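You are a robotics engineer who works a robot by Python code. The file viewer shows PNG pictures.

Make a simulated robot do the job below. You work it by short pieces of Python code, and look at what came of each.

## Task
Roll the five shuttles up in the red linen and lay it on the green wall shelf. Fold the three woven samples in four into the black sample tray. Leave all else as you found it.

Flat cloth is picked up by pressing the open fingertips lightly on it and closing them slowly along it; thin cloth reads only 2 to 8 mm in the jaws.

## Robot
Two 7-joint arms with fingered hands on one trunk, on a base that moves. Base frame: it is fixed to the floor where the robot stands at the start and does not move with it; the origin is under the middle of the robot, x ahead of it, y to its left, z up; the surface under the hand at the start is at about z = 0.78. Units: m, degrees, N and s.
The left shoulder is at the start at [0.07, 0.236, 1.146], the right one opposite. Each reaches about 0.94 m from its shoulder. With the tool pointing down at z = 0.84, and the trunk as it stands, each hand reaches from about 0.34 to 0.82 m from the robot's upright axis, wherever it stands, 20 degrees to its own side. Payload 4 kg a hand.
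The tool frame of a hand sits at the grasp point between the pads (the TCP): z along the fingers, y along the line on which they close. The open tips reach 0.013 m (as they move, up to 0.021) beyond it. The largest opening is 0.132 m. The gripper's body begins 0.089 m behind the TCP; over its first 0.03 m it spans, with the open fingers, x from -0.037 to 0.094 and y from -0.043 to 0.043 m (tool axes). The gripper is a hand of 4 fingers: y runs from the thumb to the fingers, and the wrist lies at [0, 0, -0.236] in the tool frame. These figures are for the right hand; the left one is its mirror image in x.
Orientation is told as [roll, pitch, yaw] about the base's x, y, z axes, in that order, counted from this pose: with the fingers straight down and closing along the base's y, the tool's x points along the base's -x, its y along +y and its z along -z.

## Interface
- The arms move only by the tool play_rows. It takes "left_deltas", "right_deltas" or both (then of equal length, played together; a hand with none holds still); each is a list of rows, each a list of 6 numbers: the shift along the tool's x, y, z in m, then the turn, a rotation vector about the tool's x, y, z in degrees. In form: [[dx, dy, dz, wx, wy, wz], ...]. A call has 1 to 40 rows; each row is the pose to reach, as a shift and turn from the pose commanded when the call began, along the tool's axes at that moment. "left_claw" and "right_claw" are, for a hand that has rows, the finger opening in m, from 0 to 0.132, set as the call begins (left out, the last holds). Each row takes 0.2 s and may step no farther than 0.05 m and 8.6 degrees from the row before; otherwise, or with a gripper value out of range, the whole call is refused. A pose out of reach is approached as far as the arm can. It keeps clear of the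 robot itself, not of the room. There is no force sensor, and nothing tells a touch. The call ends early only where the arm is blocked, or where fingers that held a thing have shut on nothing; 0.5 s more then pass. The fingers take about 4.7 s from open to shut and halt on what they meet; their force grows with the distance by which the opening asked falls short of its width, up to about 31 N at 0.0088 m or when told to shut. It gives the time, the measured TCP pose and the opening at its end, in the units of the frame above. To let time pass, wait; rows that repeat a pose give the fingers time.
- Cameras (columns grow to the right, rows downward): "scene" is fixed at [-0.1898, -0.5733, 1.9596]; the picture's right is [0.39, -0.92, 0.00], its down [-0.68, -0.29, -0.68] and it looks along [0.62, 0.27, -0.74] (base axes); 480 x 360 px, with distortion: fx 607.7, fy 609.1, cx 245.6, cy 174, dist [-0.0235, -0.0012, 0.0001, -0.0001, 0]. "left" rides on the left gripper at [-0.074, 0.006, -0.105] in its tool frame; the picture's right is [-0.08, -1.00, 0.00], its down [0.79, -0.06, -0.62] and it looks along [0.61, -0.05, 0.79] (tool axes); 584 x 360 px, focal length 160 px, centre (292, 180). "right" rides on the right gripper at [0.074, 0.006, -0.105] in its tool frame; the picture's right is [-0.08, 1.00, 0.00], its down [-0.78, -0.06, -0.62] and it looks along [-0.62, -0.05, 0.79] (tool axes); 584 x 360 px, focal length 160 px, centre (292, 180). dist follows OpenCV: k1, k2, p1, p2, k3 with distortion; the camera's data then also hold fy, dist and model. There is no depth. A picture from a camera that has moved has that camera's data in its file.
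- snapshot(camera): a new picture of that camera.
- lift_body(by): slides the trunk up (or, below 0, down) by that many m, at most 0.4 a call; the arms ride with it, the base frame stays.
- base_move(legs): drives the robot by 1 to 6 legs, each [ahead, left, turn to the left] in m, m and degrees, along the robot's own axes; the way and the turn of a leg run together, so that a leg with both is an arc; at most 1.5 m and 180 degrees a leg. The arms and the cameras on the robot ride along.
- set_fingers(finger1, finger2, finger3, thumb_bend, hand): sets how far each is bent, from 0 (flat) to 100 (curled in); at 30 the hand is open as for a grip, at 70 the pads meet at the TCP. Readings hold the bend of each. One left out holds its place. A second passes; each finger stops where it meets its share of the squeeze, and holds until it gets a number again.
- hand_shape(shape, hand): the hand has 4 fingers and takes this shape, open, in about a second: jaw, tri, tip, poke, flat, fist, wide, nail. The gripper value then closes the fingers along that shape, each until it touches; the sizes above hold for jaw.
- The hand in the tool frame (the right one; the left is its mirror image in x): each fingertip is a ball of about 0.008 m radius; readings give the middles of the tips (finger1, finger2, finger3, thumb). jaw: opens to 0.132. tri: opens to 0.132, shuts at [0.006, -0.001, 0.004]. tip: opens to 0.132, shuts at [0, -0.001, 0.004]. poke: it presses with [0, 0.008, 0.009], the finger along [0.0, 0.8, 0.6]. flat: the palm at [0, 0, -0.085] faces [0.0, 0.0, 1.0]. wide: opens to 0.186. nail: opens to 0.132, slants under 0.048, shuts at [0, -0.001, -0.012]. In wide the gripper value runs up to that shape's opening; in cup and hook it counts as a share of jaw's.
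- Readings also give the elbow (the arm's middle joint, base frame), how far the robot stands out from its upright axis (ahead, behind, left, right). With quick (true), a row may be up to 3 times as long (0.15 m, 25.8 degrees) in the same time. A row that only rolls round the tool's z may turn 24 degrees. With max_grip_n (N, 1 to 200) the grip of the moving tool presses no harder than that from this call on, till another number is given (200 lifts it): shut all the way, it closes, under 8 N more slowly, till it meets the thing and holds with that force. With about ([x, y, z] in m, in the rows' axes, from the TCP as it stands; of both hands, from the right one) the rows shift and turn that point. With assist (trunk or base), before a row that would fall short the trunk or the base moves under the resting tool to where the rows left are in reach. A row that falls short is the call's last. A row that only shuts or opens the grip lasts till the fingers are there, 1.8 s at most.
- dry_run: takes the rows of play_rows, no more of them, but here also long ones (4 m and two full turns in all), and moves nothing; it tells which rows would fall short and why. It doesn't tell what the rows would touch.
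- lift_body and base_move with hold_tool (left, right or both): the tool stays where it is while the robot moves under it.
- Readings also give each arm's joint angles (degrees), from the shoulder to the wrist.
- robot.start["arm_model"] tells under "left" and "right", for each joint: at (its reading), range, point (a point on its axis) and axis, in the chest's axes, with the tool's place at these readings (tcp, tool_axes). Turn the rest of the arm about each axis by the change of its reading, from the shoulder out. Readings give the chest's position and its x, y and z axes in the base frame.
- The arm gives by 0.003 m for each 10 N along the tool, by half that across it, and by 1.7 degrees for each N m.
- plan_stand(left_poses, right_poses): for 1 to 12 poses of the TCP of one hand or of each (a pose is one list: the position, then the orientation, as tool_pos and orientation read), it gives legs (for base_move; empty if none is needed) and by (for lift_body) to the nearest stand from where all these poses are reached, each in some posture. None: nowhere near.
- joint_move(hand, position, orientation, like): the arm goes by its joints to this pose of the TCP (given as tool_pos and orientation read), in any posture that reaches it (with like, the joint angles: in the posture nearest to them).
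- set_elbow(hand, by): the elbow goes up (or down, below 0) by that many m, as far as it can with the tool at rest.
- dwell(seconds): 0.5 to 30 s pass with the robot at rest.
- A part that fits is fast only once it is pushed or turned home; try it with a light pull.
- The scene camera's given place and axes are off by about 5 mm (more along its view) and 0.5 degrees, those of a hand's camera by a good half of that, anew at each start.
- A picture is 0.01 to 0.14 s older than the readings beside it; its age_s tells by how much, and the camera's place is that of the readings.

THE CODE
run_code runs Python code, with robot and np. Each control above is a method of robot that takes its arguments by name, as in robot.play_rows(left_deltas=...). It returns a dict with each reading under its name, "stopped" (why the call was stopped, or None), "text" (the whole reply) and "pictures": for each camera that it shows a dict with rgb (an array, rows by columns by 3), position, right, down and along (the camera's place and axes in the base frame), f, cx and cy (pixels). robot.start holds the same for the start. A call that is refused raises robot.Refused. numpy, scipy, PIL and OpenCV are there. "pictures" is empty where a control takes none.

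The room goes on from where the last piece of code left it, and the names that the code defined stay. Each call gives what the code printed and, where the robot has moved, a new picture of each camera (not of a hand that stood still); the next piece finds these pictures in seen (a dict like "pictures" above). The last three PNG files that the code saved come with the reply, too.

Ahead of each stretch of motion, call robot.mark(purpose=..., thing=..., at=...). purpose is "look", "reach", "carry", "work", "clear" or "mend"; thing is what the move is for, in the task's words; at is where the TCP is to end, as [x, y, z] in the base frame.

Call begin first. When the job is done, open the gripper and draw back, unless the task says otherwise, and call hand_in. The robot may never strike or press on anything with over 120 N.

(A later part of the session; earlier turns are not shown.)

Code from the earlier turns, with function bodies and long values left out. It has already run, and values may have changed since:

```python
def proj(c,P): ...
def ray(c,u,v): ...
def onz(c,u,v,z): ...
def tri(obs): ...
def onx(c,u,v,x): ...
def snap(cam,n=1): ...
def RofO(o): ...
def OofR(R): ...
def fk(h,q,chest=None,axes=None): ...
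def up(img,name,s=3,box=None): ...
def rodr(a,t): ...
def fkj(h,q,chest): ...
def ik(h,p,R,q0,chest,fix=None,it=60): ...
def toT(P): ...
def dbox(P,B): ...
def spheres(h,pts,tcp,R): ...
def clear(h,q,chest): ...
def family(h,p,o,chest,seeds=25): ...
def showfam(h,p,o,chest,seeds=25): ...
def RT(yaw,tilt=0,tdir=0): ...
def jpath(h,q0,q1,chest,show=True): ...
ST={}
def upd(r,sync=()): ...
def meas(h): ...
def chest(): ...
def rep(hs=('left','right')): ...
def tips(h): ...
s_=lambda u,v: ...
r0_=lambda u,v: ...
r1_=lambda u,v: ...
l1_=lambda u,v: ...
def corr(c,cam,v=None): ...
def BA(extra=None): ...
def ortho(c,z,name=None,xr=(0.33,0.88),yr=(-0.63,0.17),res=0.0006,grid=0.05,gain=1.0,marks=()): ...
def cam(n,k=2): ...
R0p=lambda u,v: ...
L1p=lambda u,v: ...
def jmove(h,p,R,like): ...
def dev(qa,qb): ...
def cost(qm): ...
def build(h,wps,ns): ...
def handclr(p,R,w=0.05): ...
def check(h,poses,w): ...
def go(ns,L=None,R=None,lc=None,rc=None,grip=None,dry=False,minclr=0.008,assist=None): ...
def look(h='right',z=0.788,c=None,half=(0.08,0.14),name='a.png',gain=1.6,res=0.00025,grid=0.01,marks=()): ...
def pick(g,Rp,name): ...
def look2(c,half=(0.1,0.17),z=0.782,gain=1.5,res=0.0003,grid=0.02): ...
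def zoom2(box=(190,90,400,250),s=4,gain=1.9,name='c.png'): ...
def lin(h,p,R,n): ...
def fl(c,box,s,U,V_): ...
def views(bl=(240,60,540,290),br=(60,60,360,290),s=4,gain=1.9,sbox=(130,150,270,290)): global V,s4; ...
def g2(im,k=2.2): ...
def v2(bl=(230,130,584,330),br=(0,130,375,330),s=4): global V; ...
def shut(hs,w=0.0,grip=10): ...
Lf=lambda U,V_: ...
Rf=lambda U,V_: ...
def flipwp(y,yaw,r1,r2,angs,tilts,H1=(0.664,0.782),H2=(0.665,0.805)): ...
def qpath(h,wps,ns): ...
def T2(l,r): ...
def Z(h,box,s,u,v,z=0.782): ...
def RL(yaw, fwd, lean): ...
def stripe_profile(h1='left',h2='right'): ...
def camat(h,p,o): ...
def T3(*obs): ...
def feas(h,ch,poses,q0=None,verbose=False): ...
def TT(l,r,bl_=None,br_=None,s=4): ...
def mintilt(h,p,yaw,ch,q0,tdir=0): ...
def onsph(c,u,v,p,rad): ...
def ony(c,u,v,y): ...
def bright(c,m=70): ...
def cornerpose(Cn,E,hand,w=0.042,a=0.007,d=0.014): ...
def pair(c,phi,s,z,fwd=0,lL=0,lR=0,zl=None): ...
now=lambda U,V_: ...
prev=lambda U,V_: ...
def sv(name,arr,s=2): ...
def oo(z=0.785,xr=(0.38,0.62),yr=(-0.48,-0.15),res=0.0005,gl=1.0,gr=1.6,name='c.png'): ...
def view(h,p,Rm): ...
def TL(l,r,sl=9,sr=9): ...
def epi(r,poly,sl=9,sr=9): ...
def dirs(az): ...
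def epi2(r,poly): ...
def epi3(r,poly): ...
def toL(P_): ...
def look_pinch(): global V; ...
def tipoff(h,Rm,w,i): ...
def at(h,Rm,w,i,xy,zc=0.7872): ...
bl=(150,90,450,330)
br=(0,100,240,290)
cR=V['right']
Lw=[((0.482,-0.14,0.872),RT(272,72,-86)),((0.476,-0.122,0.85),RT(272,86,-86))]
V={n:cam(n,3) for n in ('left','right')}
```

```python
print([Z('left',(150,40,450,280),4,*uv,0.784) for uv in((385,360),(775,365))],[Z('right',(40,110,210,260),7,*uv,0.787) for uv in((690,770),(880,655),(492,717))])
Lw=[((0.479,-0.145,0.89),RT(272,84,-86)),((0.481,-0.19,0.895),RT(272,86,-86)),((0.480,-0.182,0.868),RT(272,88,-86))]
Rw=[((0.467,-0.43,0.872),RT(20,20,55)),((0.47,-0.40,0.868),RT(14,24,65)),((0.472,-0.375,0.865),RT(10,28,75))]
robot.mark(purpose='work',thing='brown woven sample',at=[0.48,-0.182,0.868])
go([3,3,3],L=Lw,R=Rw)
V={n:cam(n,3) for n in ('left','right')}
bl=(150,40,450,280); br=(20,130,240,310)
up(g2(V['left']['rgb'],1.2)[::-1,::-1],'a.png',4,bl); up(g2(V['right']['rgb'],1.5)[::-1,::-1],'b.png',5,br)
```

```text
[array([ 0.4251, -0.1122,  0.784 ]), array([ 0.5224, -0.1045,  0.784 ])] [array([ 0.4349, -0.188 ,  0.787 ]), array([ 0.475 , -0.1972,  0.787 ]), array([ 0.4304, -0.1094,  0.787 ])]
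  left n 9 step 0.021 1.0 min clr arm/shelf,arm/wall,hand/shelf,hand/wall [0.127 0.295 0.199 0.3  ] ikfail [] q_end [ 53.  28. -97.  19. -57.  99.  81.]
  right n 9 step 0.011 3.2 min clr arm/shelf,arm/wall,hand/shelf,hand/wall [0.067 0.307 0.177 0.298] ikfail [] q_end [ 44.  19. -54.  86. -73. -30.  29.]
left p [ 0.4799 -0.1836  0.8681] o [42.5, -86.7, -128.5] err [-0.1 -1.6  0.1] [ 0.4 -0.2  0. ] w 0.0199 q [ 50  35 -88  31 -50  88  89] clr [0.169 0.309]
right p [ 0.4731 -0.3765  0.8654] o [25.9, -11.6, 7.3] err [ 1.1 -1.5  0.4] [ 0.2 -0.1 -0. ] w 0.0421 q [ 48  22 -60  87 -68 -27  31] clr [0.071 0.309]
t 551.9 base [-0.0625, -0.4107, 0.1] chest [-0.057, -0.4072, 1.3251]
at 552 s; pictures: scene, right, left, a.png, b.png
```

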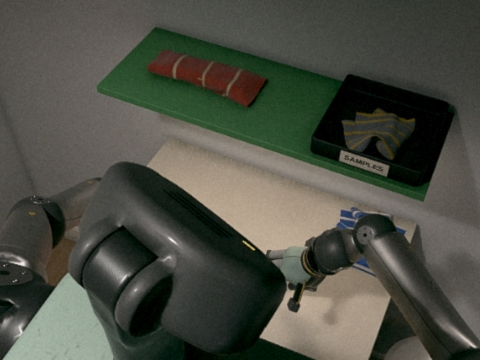

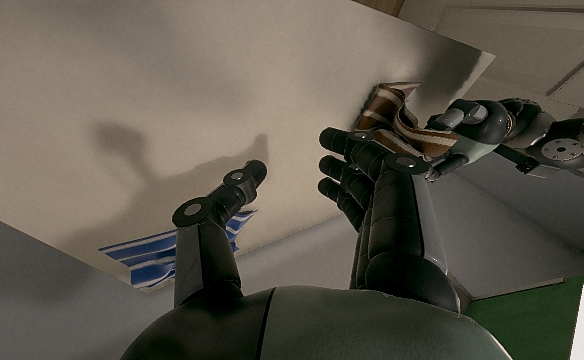

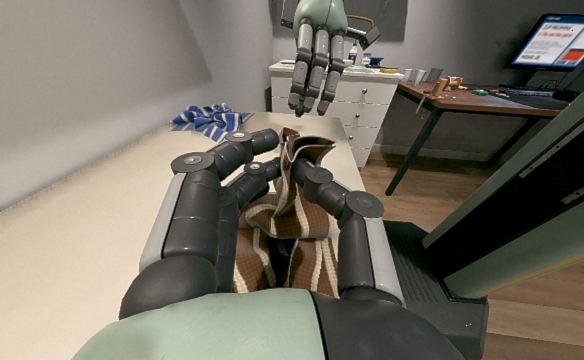

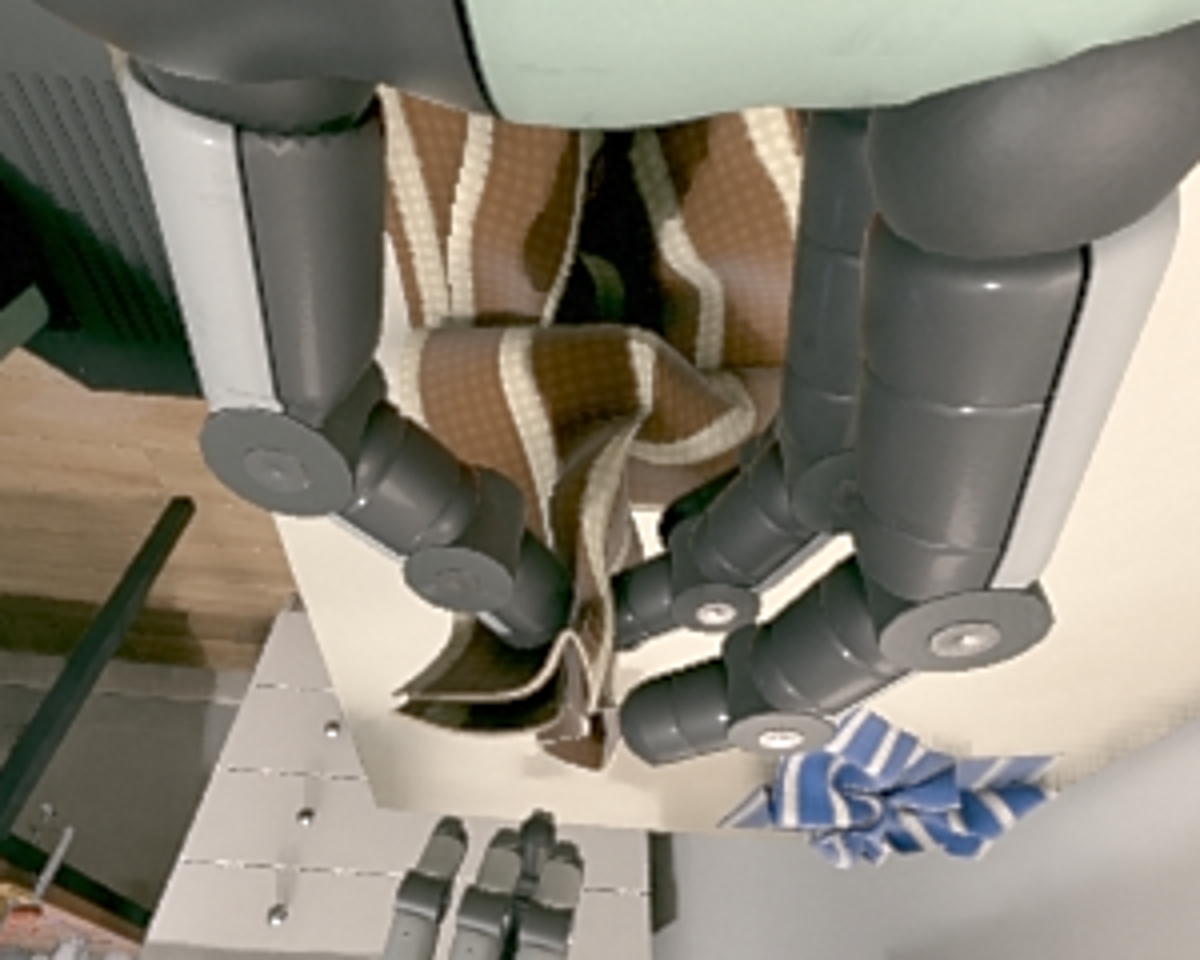

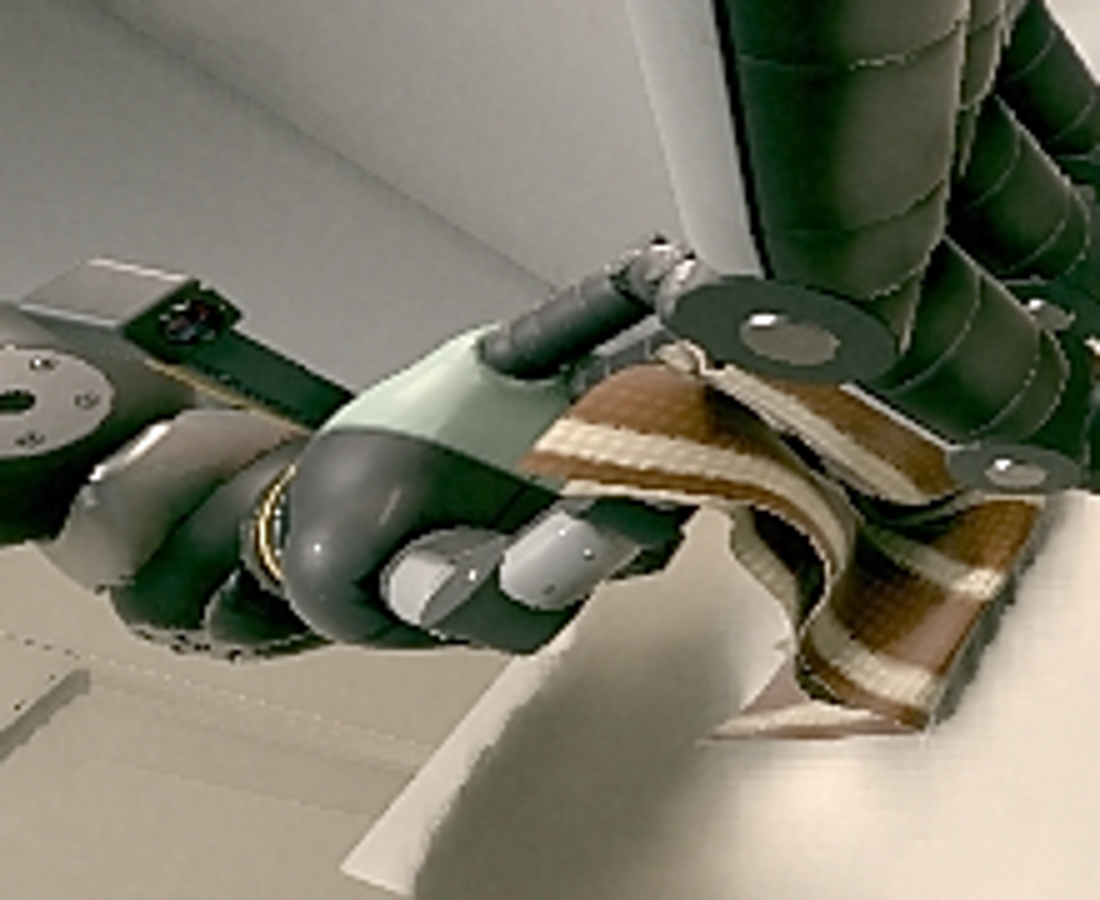

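```python
print([Z('right',br,5,*uv,z) for uv,z in(((928,722),0.787),((1040,510),0.787),((697,741),0.783))])
print([Z('left',bl,4,*uv,z) for uv,z in(((660,510),0.79),((520,330),0.80))])
```

```text
[array([ 0.4349, -0.2153,  0.787 ]), array([ 0.4945, -0.2229,  0.787 ]), array([ 0.4313, -0.1035,  0.783 ])]
[array([ 0.51  , -0.2345,  0.79  ]), array([ 0.4627, -0.1671,  0.8   ])]
at 552 s; pictures: none, as the robot has not moved
```

```python
Lw=[((0.479,-0.168,0.863),RT(272,88,-86)),((0.478,-0.135,0.866),RT(272,84,-86)),((0.474,-0.075,0.895),RT(272,68,-82))]
Rw=[((0.473,-0.30,0.845),RT(6,28,80)),((0.473,-0.27,0.838),RT(4,30,82)),((0.473,-0.245,0.832),RT(2,32,84))]
robot.mark(purpose='clear',thing='brown woven sample',at=[0.474,-0.075,0.895])
go([4,4,5],L=Lw,R=Rw,lc=0.05)
V={n:cam(n,3) for n in ('left','right')}
bl=(150,40,450,280); br=(60,130,340,330)
up(g2(V['left']['rgb'],1.2)[::-1,::-1],'a.png',4,bl); up(g2(V['right']['rgb'],1.5)[::-1,::-1],'b.png',4,br)
```

```text
left n 13 step 0.018 4.6 min clr arm/shelf,arm/wall,hand/shelf,hand/wall [0.124 0.308 0.18  0.3  ] ikfail [] q_end [ 53.  53. -76.  47. -67.  63.  81.]
  right n 13 step 0.026 1.7 min clr arm/shelf,arm/wall,hand/shelf,hand/wall [0.061 0.297 0.181 0.301] ikfail [] q_end [ 49.   3. -63.  64. -60. -25.  31.]
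left p [ 0.474  -0.0761  0.8957] o [13.9, -67.2, -97.1] err [ 0.  -1.1  0.7] [0.1 0.2 0. ] w 0.0498 q [ 52  54 -75  50 -64  62  83] clr [0.129 0.325]
right p [ 0.4731 -0.2456  0.8327] o [31.6, -4.3, 0.7] err [ 0.1 -0.6  0.7] [-0.1 -0.1 -0.1] w 0.0421 q [ 48   4 -63  65 -60 -25  31] clr [0.068 0.299]
t 555.7 base [-0.0625, -0.4107, 0.1] chest [-0.0569, -0.4058, 1.3252]
at 556 s; pictures: scene, right, left, a.png, b.png
```

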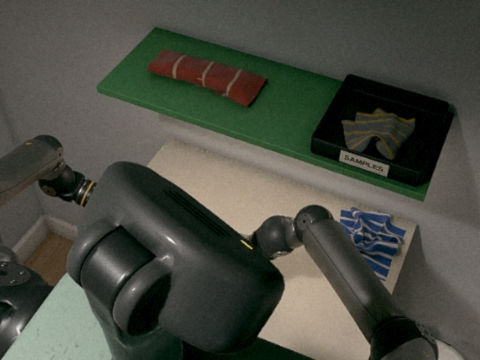

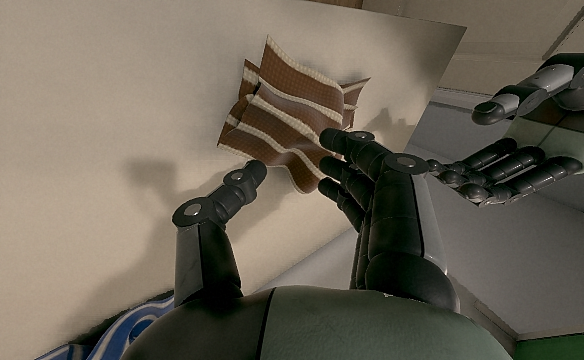

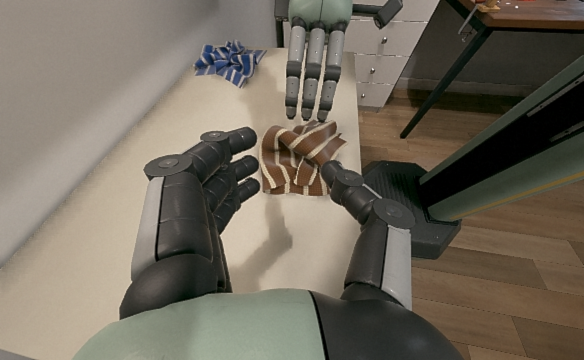

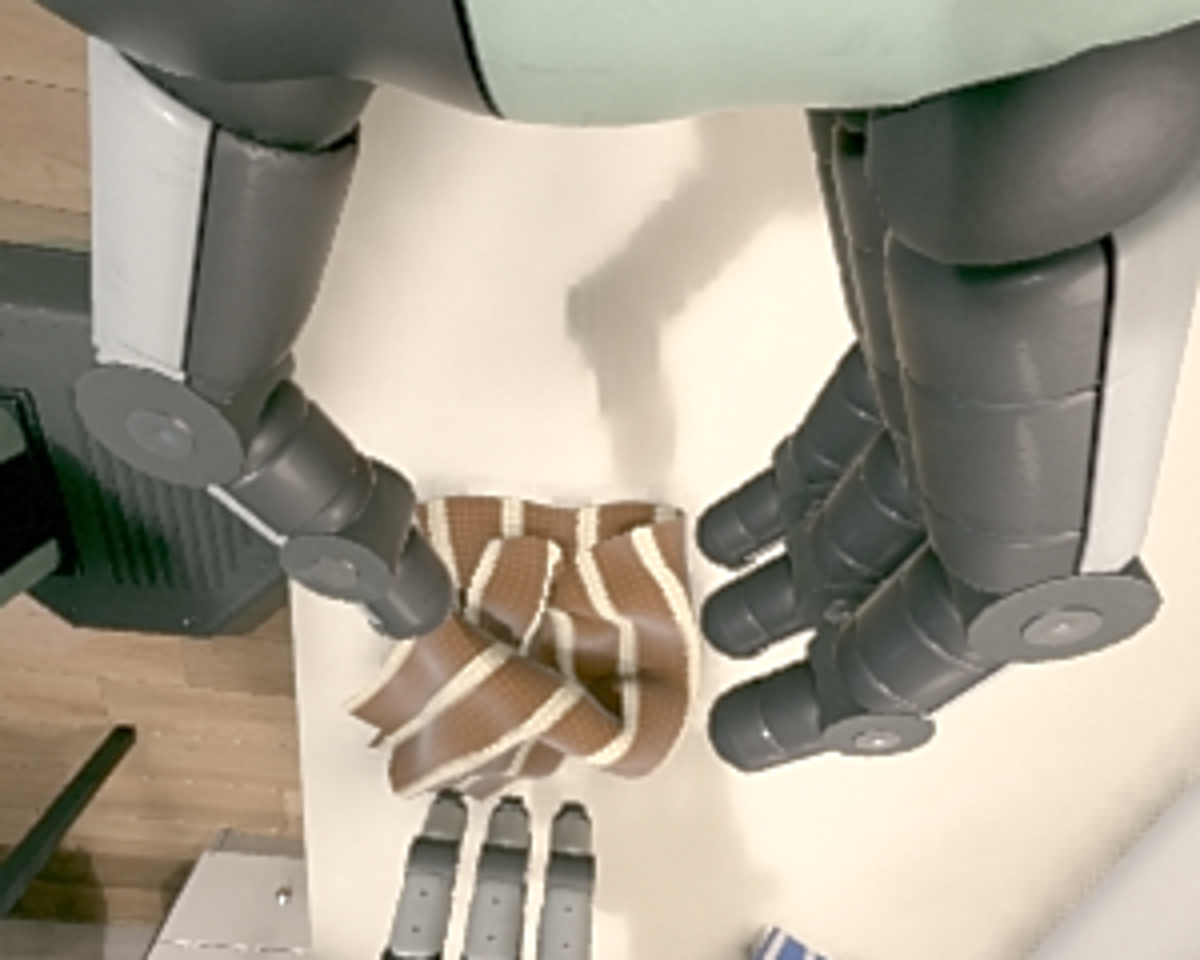

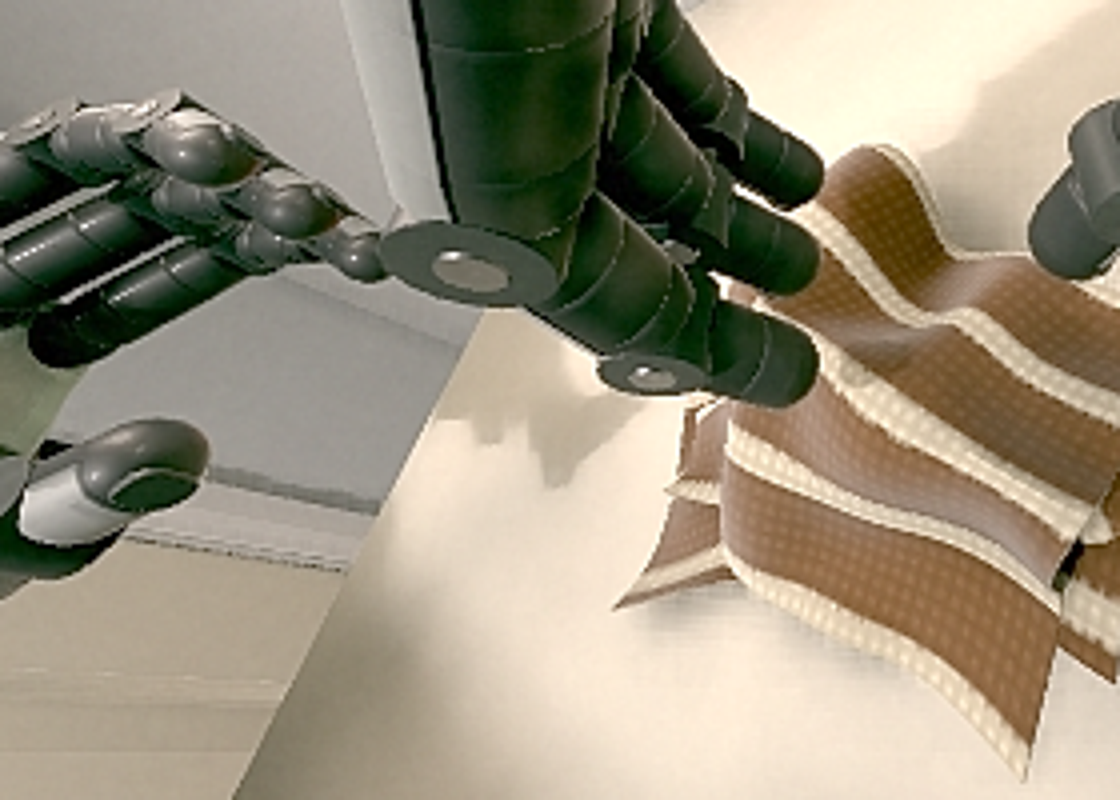

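```python
oo(z=0.79,xr=(0.36,0.60),yr=(-0.36,-0.06),res=0.0005,gr=1.5)
br=(200,200,400,350)
up(g2(V['right']['rgb'],1.5)[::-1,::-1],'b.png',6,br)
bl=(220,150,350,260)
up(g2(V['left']['rgb'],1.1)[::-1,::-1],'a.png',8,bl)
```

```text
at 556 s; pictures: c.png, b.png, a.png
```

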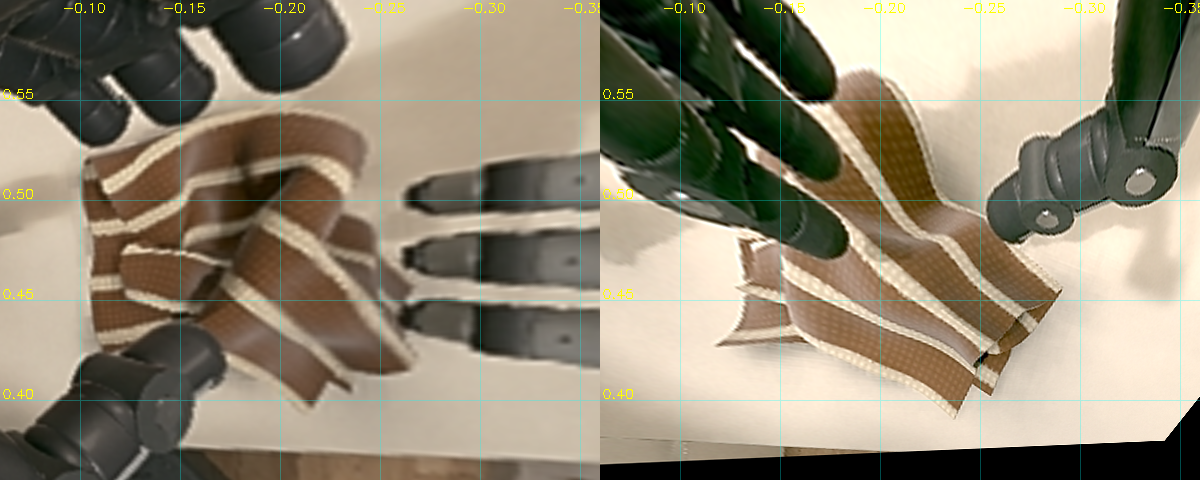

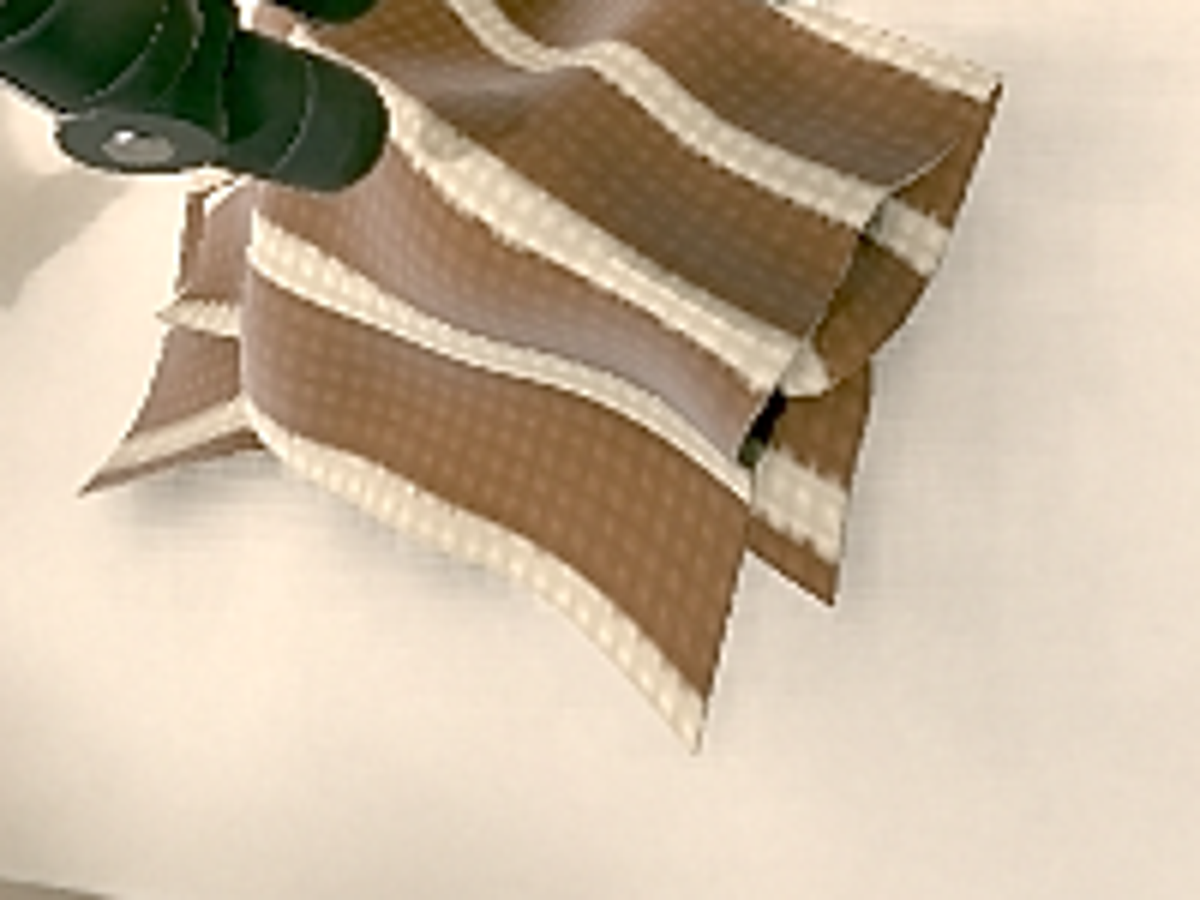

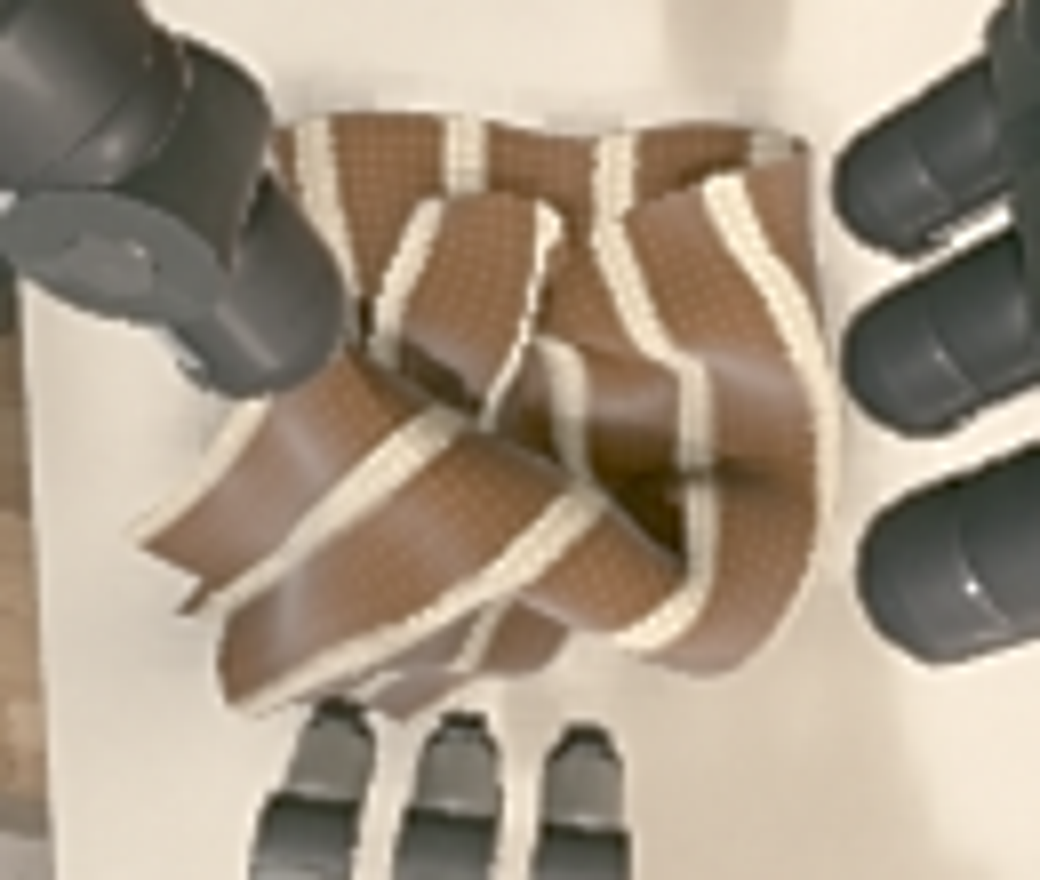

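```python
print('s7 end',T3(fl(V['left'],bl,8,250,712),fl(V['right'],br,6,780,375)))
print('s7 fold',T3(fl(V['left'],bl,8,590,490),fl(V['right'],br,6,320,35)))
print('D',T3(fl(V['left'],bl,8,130,535),fl(V['right'],br,6,697,752)))
print('B',T3(fl(V['left'],bl,8,180,612),fl(V['right'],br,6,833,604)))
print('foldend',T3(fl(V['left'],bl,8,402,718),fl(V['right'],br,6,1002,85)))
print(Z('right',br,6,780,375,0.81),Z('right',br,6,550,250,0.81),Z('right',br,6,1002,85,0.785),Z('right',br,6,697,752,0.785))
```

```text
s7 end (array([ 0.4229, -0.2564,  0.7984]), array([0.001, 0.001]))
s7 fold (array([ 0.4923, -0.178 ,  0.805 ]), array([0.0027, 0.0027]))
D (array([ 0.3898, -0.2287,  0.7731]), array([0.0006, 0.0006]))
B (array([ 0.4022, -0.2501,  0.7758]), array([0.0014, 0.0014]))
foldend (array([ 0.4594, -0.2885,  0.7729]), array([0.0039, 0.0039]))
[ 0.4209 -0.2607  0.81  ] [ 0.4405 -0.2322  0.81  ] [ 0.4577 -0.2905  0.785 ] [ 0.3906 -0.2346  0.785 ]
at 556 s; pictures: none, as the robot has not moved
```

```python
pg=np.array([0.431,-0.2465,0.797])
robot.mark(purpose='mend',thing='brown woven sample',at=pg.round(3).tolist())
go([4,7,4],R=[((0.458,-0.25,0.85),RT(18,22,80)),(pg+[0,0,0.04],RT(52,2,80)),(pg,RT(52,0))],rc=0.038)
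shut(['right'],0.0,5)
V={n:cam(n,3) for n in ('left','right')}
br=(170,130,410,330)
up(g2(V['right']['rgb'],1.8)[::-1,::-1],'b.png',5,br); up(g2(V['left']['rgb'],1.1)[::-1,::-1],'a.png',8,bl)
```

```text
right n 15 step 0.014 7.3 min clr arm/shelf,arm/wall,hand/shelf,hand/wall [0.063 0.297 0.201 0.31 ] ikfail [] q_end [ 54. -22. -61.  31. -75. -51. -15.]
DRY: right hand would fall short: row 14, 15 (row 14: the arm would meet the robot's body; short by 0.006 m and 0.0 degrees; the last pose is in reach with the trunk moved by -0.05 m; with assist the robot looks for a place from which the rows are in reach)
right fingertips at the last pose, as now bent (base frame): [[0.394, -0.248, 0.793], [0.409, -0.23, 0.793], [0.423, -0.211, 0.792], [0.456, -0.267, 0.795]]
Traceback (most recent call last):
  File "code285", line 4, in <module>
    go([4,7,4],R=[((0.458,-0.25,0.85),RT(18,22,80)),(pg+[0,0,0.04],RT(52,2,80)),(pg,RT(52,0))],rc=0.038)
    ~~^^^^^^^^^^^^^^^^^^^^^^^^^^^^^^^^^^^^^^^^^^^^^^^^^^^^^^^^^^^^^^^^^^^^^^^^^^^^^^^^^^^^^^^^^^^^^^^^^^
  File "code19", line 40, in go
    if not okk: raise RuntimeError('plan not ok, nothing moved')
                ^^^^^^^^^^^^^^^^^^^^^^^^^^^^^^^^^^^^^^^^^^^^^^^^
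RuntimeError: plan not ok, nothing moved
at 556 s; pictures: scene
```

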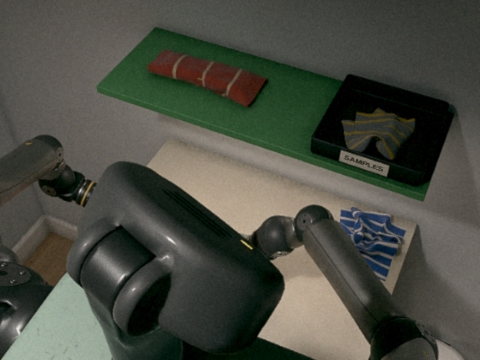

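```python
pg=np.array([0.431,-0.2465,0.801]); Rg=RT(52,14,56)
go([4,6,4],R=[((0.458,-0.25,0.85),RT(20,24,76)),(pg+[0,0,0.038],RT(52,15,58)),(pg,Rg)],rc=0.038)
shut(['right'],0.0,5)
V={n:cam(n,3) for n in ('left','right')}
br=(170,130,410,330)
up(g2(V['right']['rgb'],1.8)[::-1,::-1],'b.png',5,br); up(g2(V['left']['rgb'],1.1)[::-1,::-1],'a.png',8,bl)
```

```text
right n 14 step 0.013 7.5 min clr arm/shelf,arm/wall,hand/shelf,hand/wall [0.066 0.298 0.202 0.31 ] ikfail [] q_end [ 58.  -5. -84.  64. -66. -34.   4.]
right p [ 0.4311 -0.2472  0.8016] o [1.1, -14.2, 51.9] err [ 0.1 -0.7  0.6] [ 0.2 -0.1  0. ] w 0.0384 q [ 57  -5 -84  65 -65 -34   3] clr [0.113 0.35 ]
t 559.0 base [-0.0625, -0.4107, 0.1] chest [-0.057, -0.4055, 1.3252]
right p [ 0.4312 -0.2471  0.8022] o [1.0, -14.2, 51.9] err [ 0.2 -0.6  1.2] [ 0.2 -0.1  0. ] w 0.0 q [ 57  -5 -84  65 -65 -34   4] clr [0.114 0.351]
t 561.5 base [-0.0625, -0.4107, 0.1] chest [-0.0571, -0.4055, 1.3252]
[[0.0229, -0.0002, 0.0048], [0.0006, 0.0066, 0.008], [-0.023, -0.0001, 0.0051], [-0.0002, -0.011, 0.0054]]
at 562 s; pictures: scene, right, b.png, a.png
```

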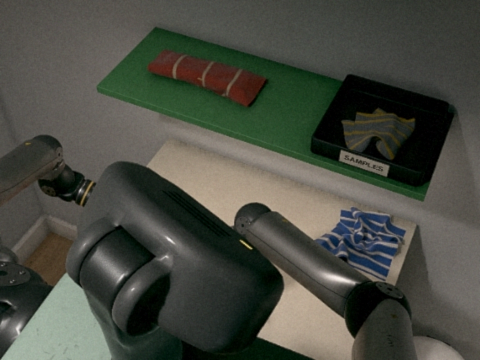

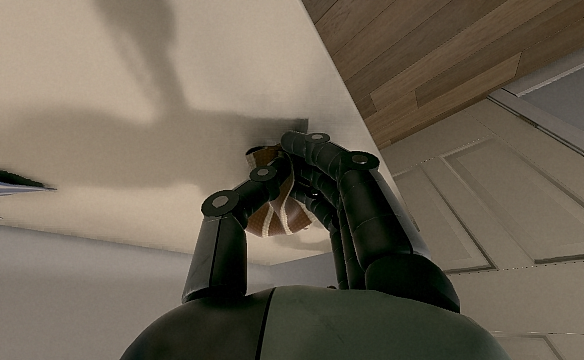

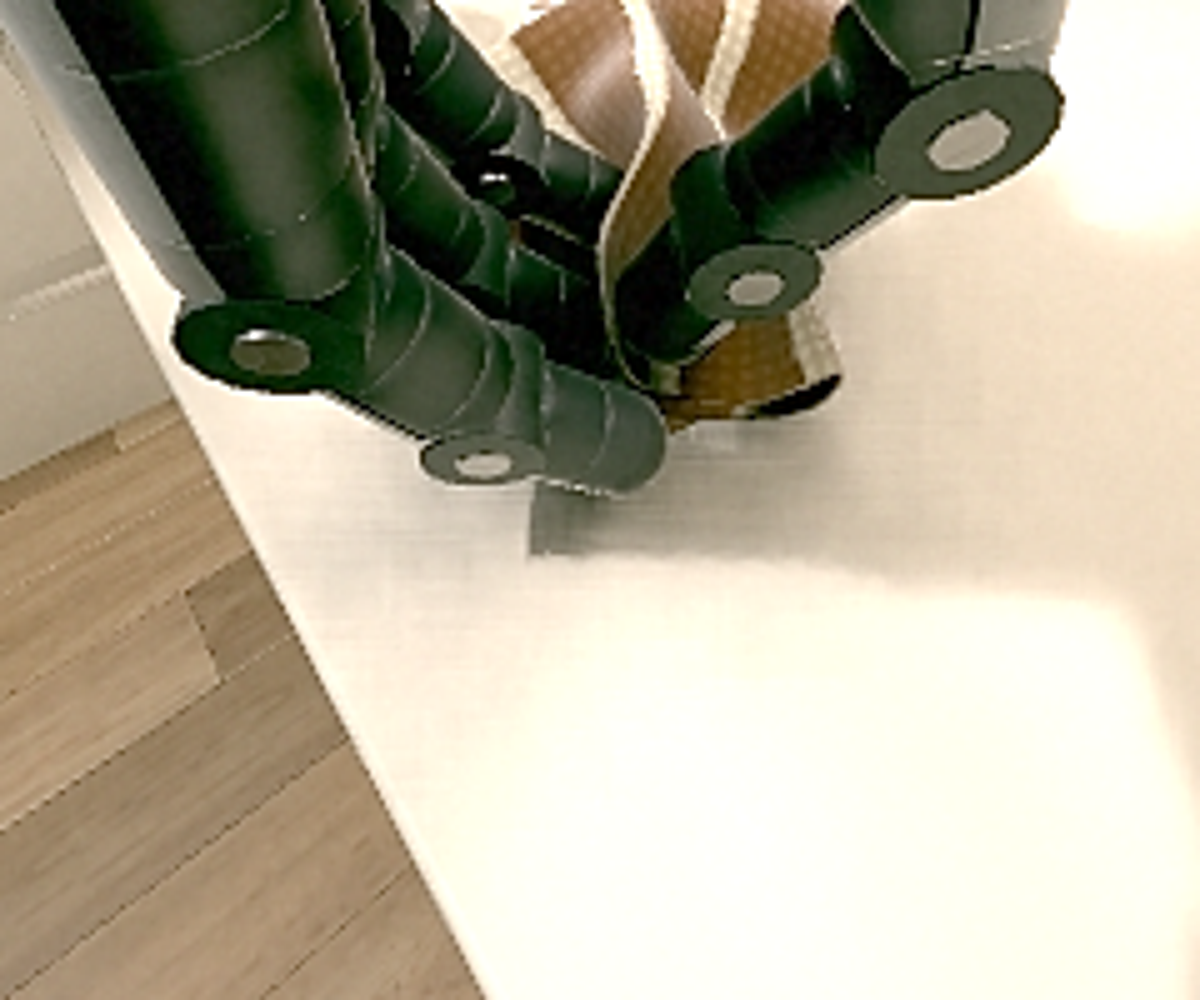

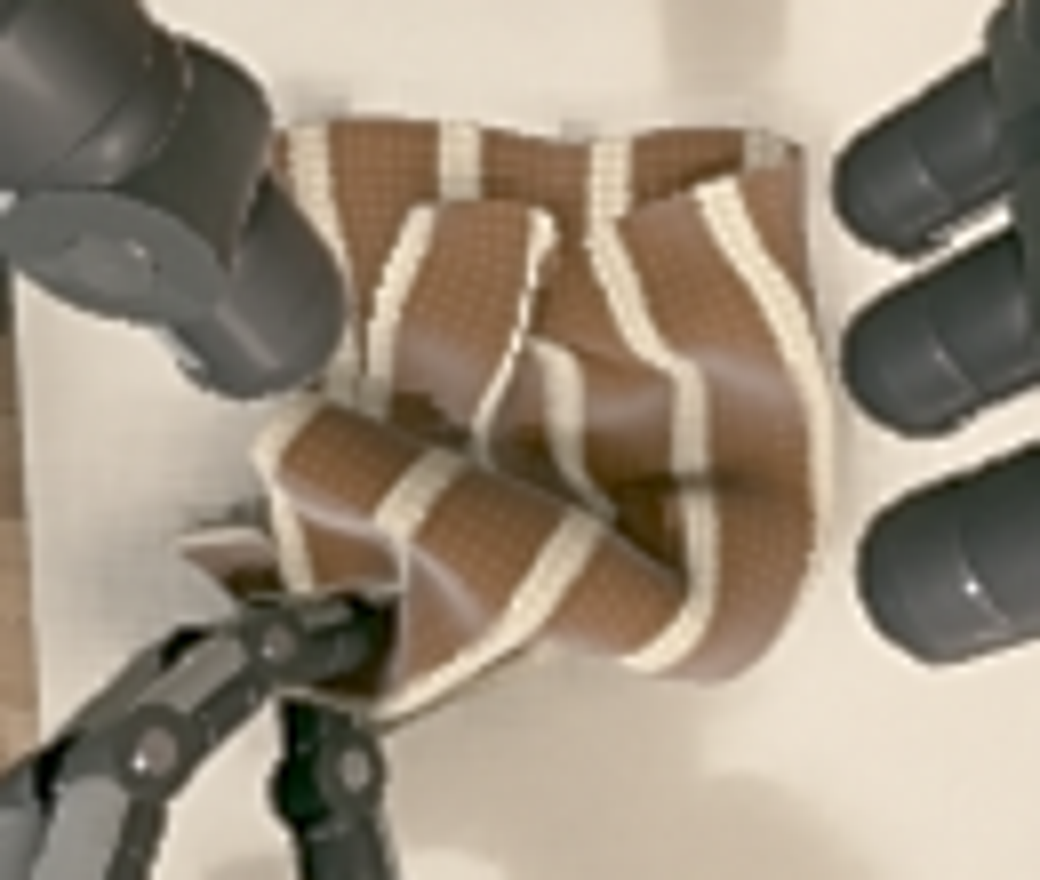

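```python
robot.mark(purpose='mend',thing='brown woven sample',at=[0.482,-0.40,0.80])
go([4,4,4],R=[((0.455,-0.28,0.83),RT(68,14,62)),((0.478,-0.345,0.822),RT(86,11,70)),((0.484,-0.40,0.803),RT(91,6,80))])
V={n:cam(n,3) for n in ('left','right')}
bl=(200,150,380,290)
up(g2(V['right']['rgb'],1.8)[::-1,::-1],'b.png',5,(170,80,410,280)); up(g2(V['left']['rgb'],1.1)[::-1,::-1],'a.png',6,bl)
oo(z=0.787,xr=(0.38,0.60),yr=(-0.45,-0.10),res=0.0006,gr=1.5)
```

```text
right n 12 step 0.019 5.3 min clr arm/shelf,arm/wall,hand/shelf,hand/wall [0.037 0.275 0.211 0.284] ikfail [] q_end [ 67.   8. -91.  65. -71. -16. -38.]
right p [ 0.4844 -0.4014  0.8043] o [-1.2, -5.9, 91.0] err [ 0.4 -1.4  1.3] [ 0.  -0.1 -0.1] w 0.0 q [ 67   9 -90  66 -70 -17 -38] clr [0.038 0.277]
t 564.4 base [-0.0625, -0.4107, 0.1] chest [-0.0568, -0.4061, 1.3252]
at 564 s; pictures: scene, right, b.png, a.png, c.png
```

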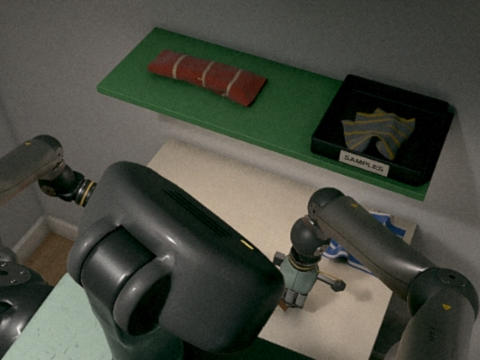

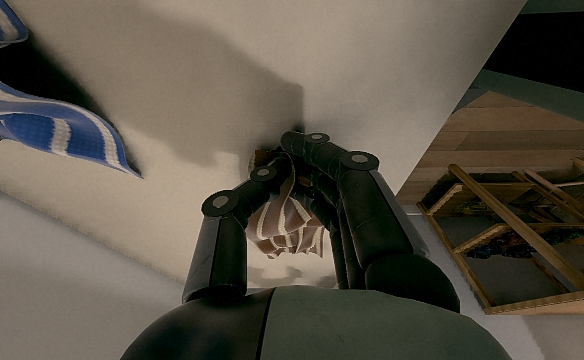

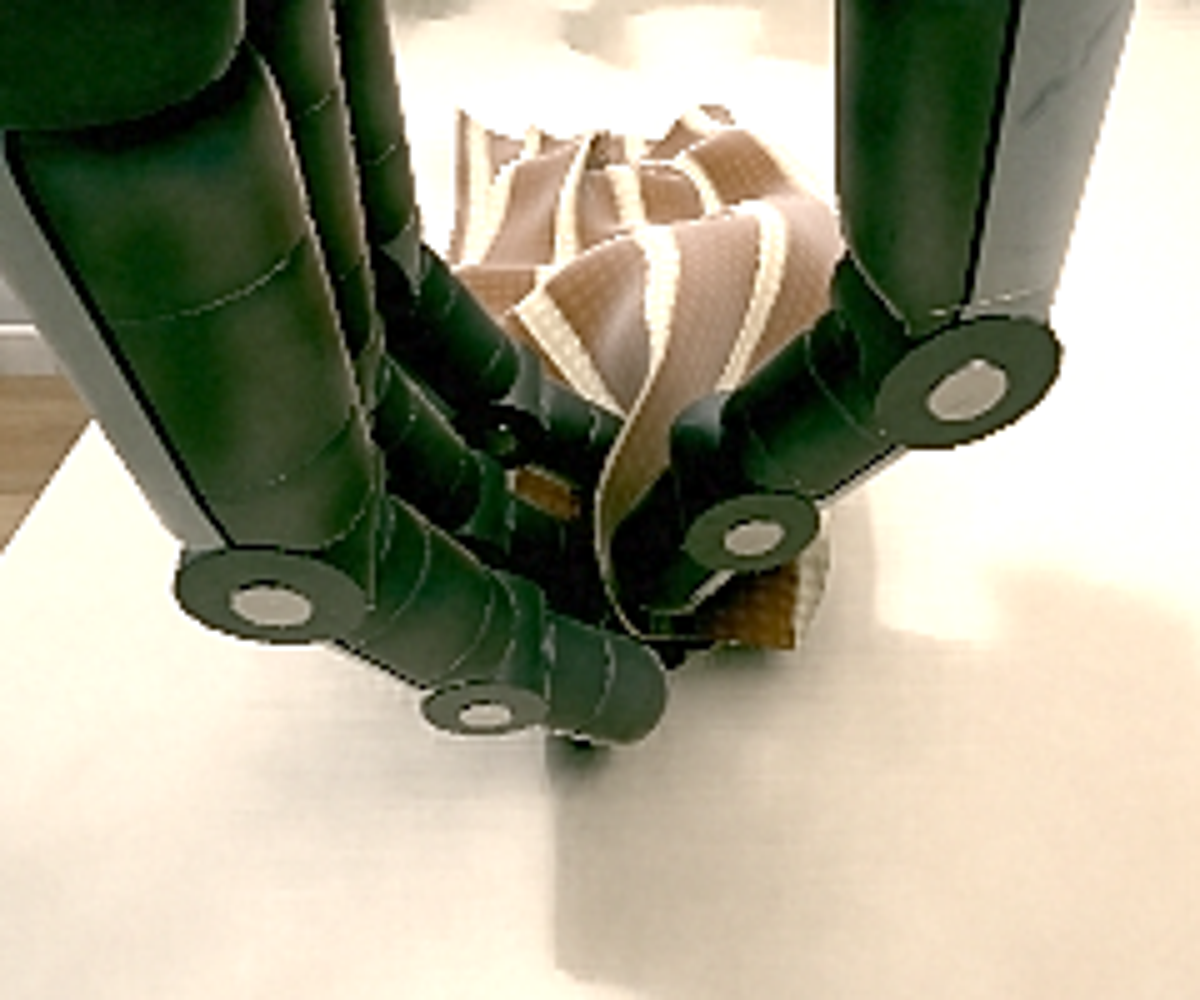

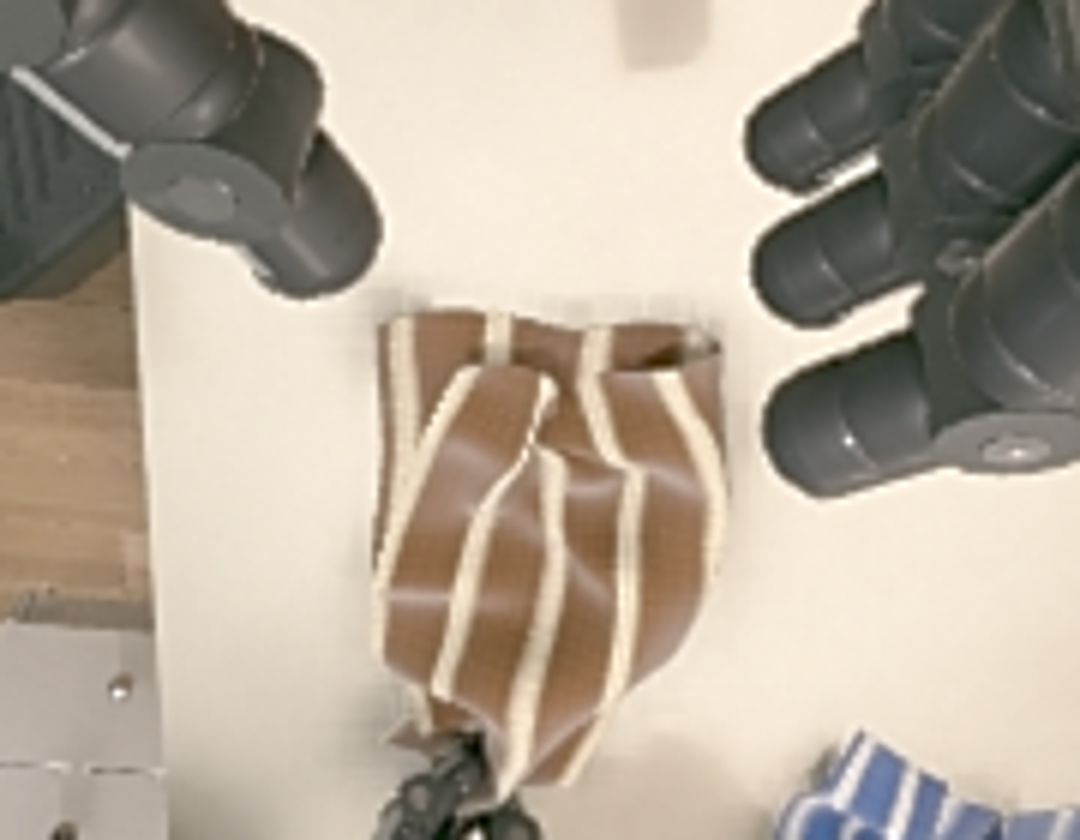

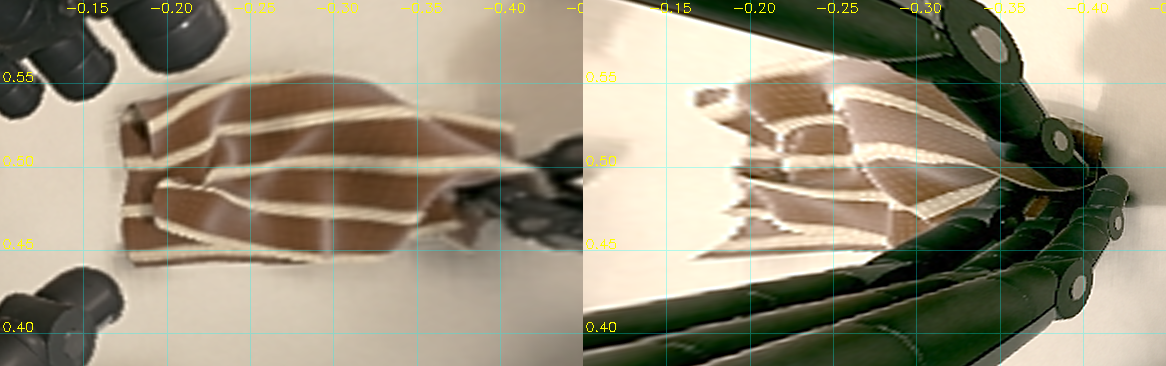

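```python
robot.mark(purpose='clear',thing='brown woven sample',at=[0.484,-0.41,0.84])
go([2],R=[((0.485,-0.402,0.7935),RT(91,2,80))])
go([12,4],R=[((0.485,-0.402,0.793),RT(91,2,80)),((0.48,-0.405,0.835),RT(78,5,50))],rc=0.074)
V={n:cam(n,3) for n in ('left','right')}
up(g2(V['right']['rgb'],1.8)[::-1,::-1],'b.png',5,(170,80,410,280)); up(g2(V['left']['rgb'],1.1)[::-1,::-1],'a.png',6,bl)
oo(z=0.787,xr=(0.38,0.60),yr=(-0.47,-0.12),res=0.0006,gr=1.5)
```

```text
right n 2 step 0.005 2.0 min clr arm/shelf,arm/wall,hand/shelf,hand/wall [0.034 0.271 0.239 0.283] ikfail [] q_end [ 67.   4. -92.  59. -73. -16. -39.]
right p [ 0.4854 -0.4026  0.7979] o [-0.6, -2.3, 90.9] err [ 0.4 -0.6  4.4] [ 0.3 -0.2 -0.1] w 0.0 q [ 67   5 -92  60 -72 -17 -38] clr [0.035 0.274]
t 565.1 base [-0.0625, -0.4107, 0.1] chest [-0.0581, -0.4054, 1.3253]
  right n 16 step 0.015 4.6 min clr arm/shelf,arm/wall,hand/shelf,hand/wall [0.035 0.271 0.202 0.272] ikfail [] q_end [ 67.  10. -87.  71. -76. -21. -21.]
right p [ 0.4806 -0.4061  0.8366] o [-2.2, -4.6, 78.2] err [ 0.6 -1.1  1.6] [0.2 0.1 0.1] w 0.0746 q [ 70  10 -91  73 -74 -18 -19] clr [0.05  0.289]
t 569.5 base [-0.0625, -0.4107, 0.1] chest [-0.0568, -0.4062, 1.3247]
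at 569 s; pictures: scene, right, b.png, a.png, c.png
```

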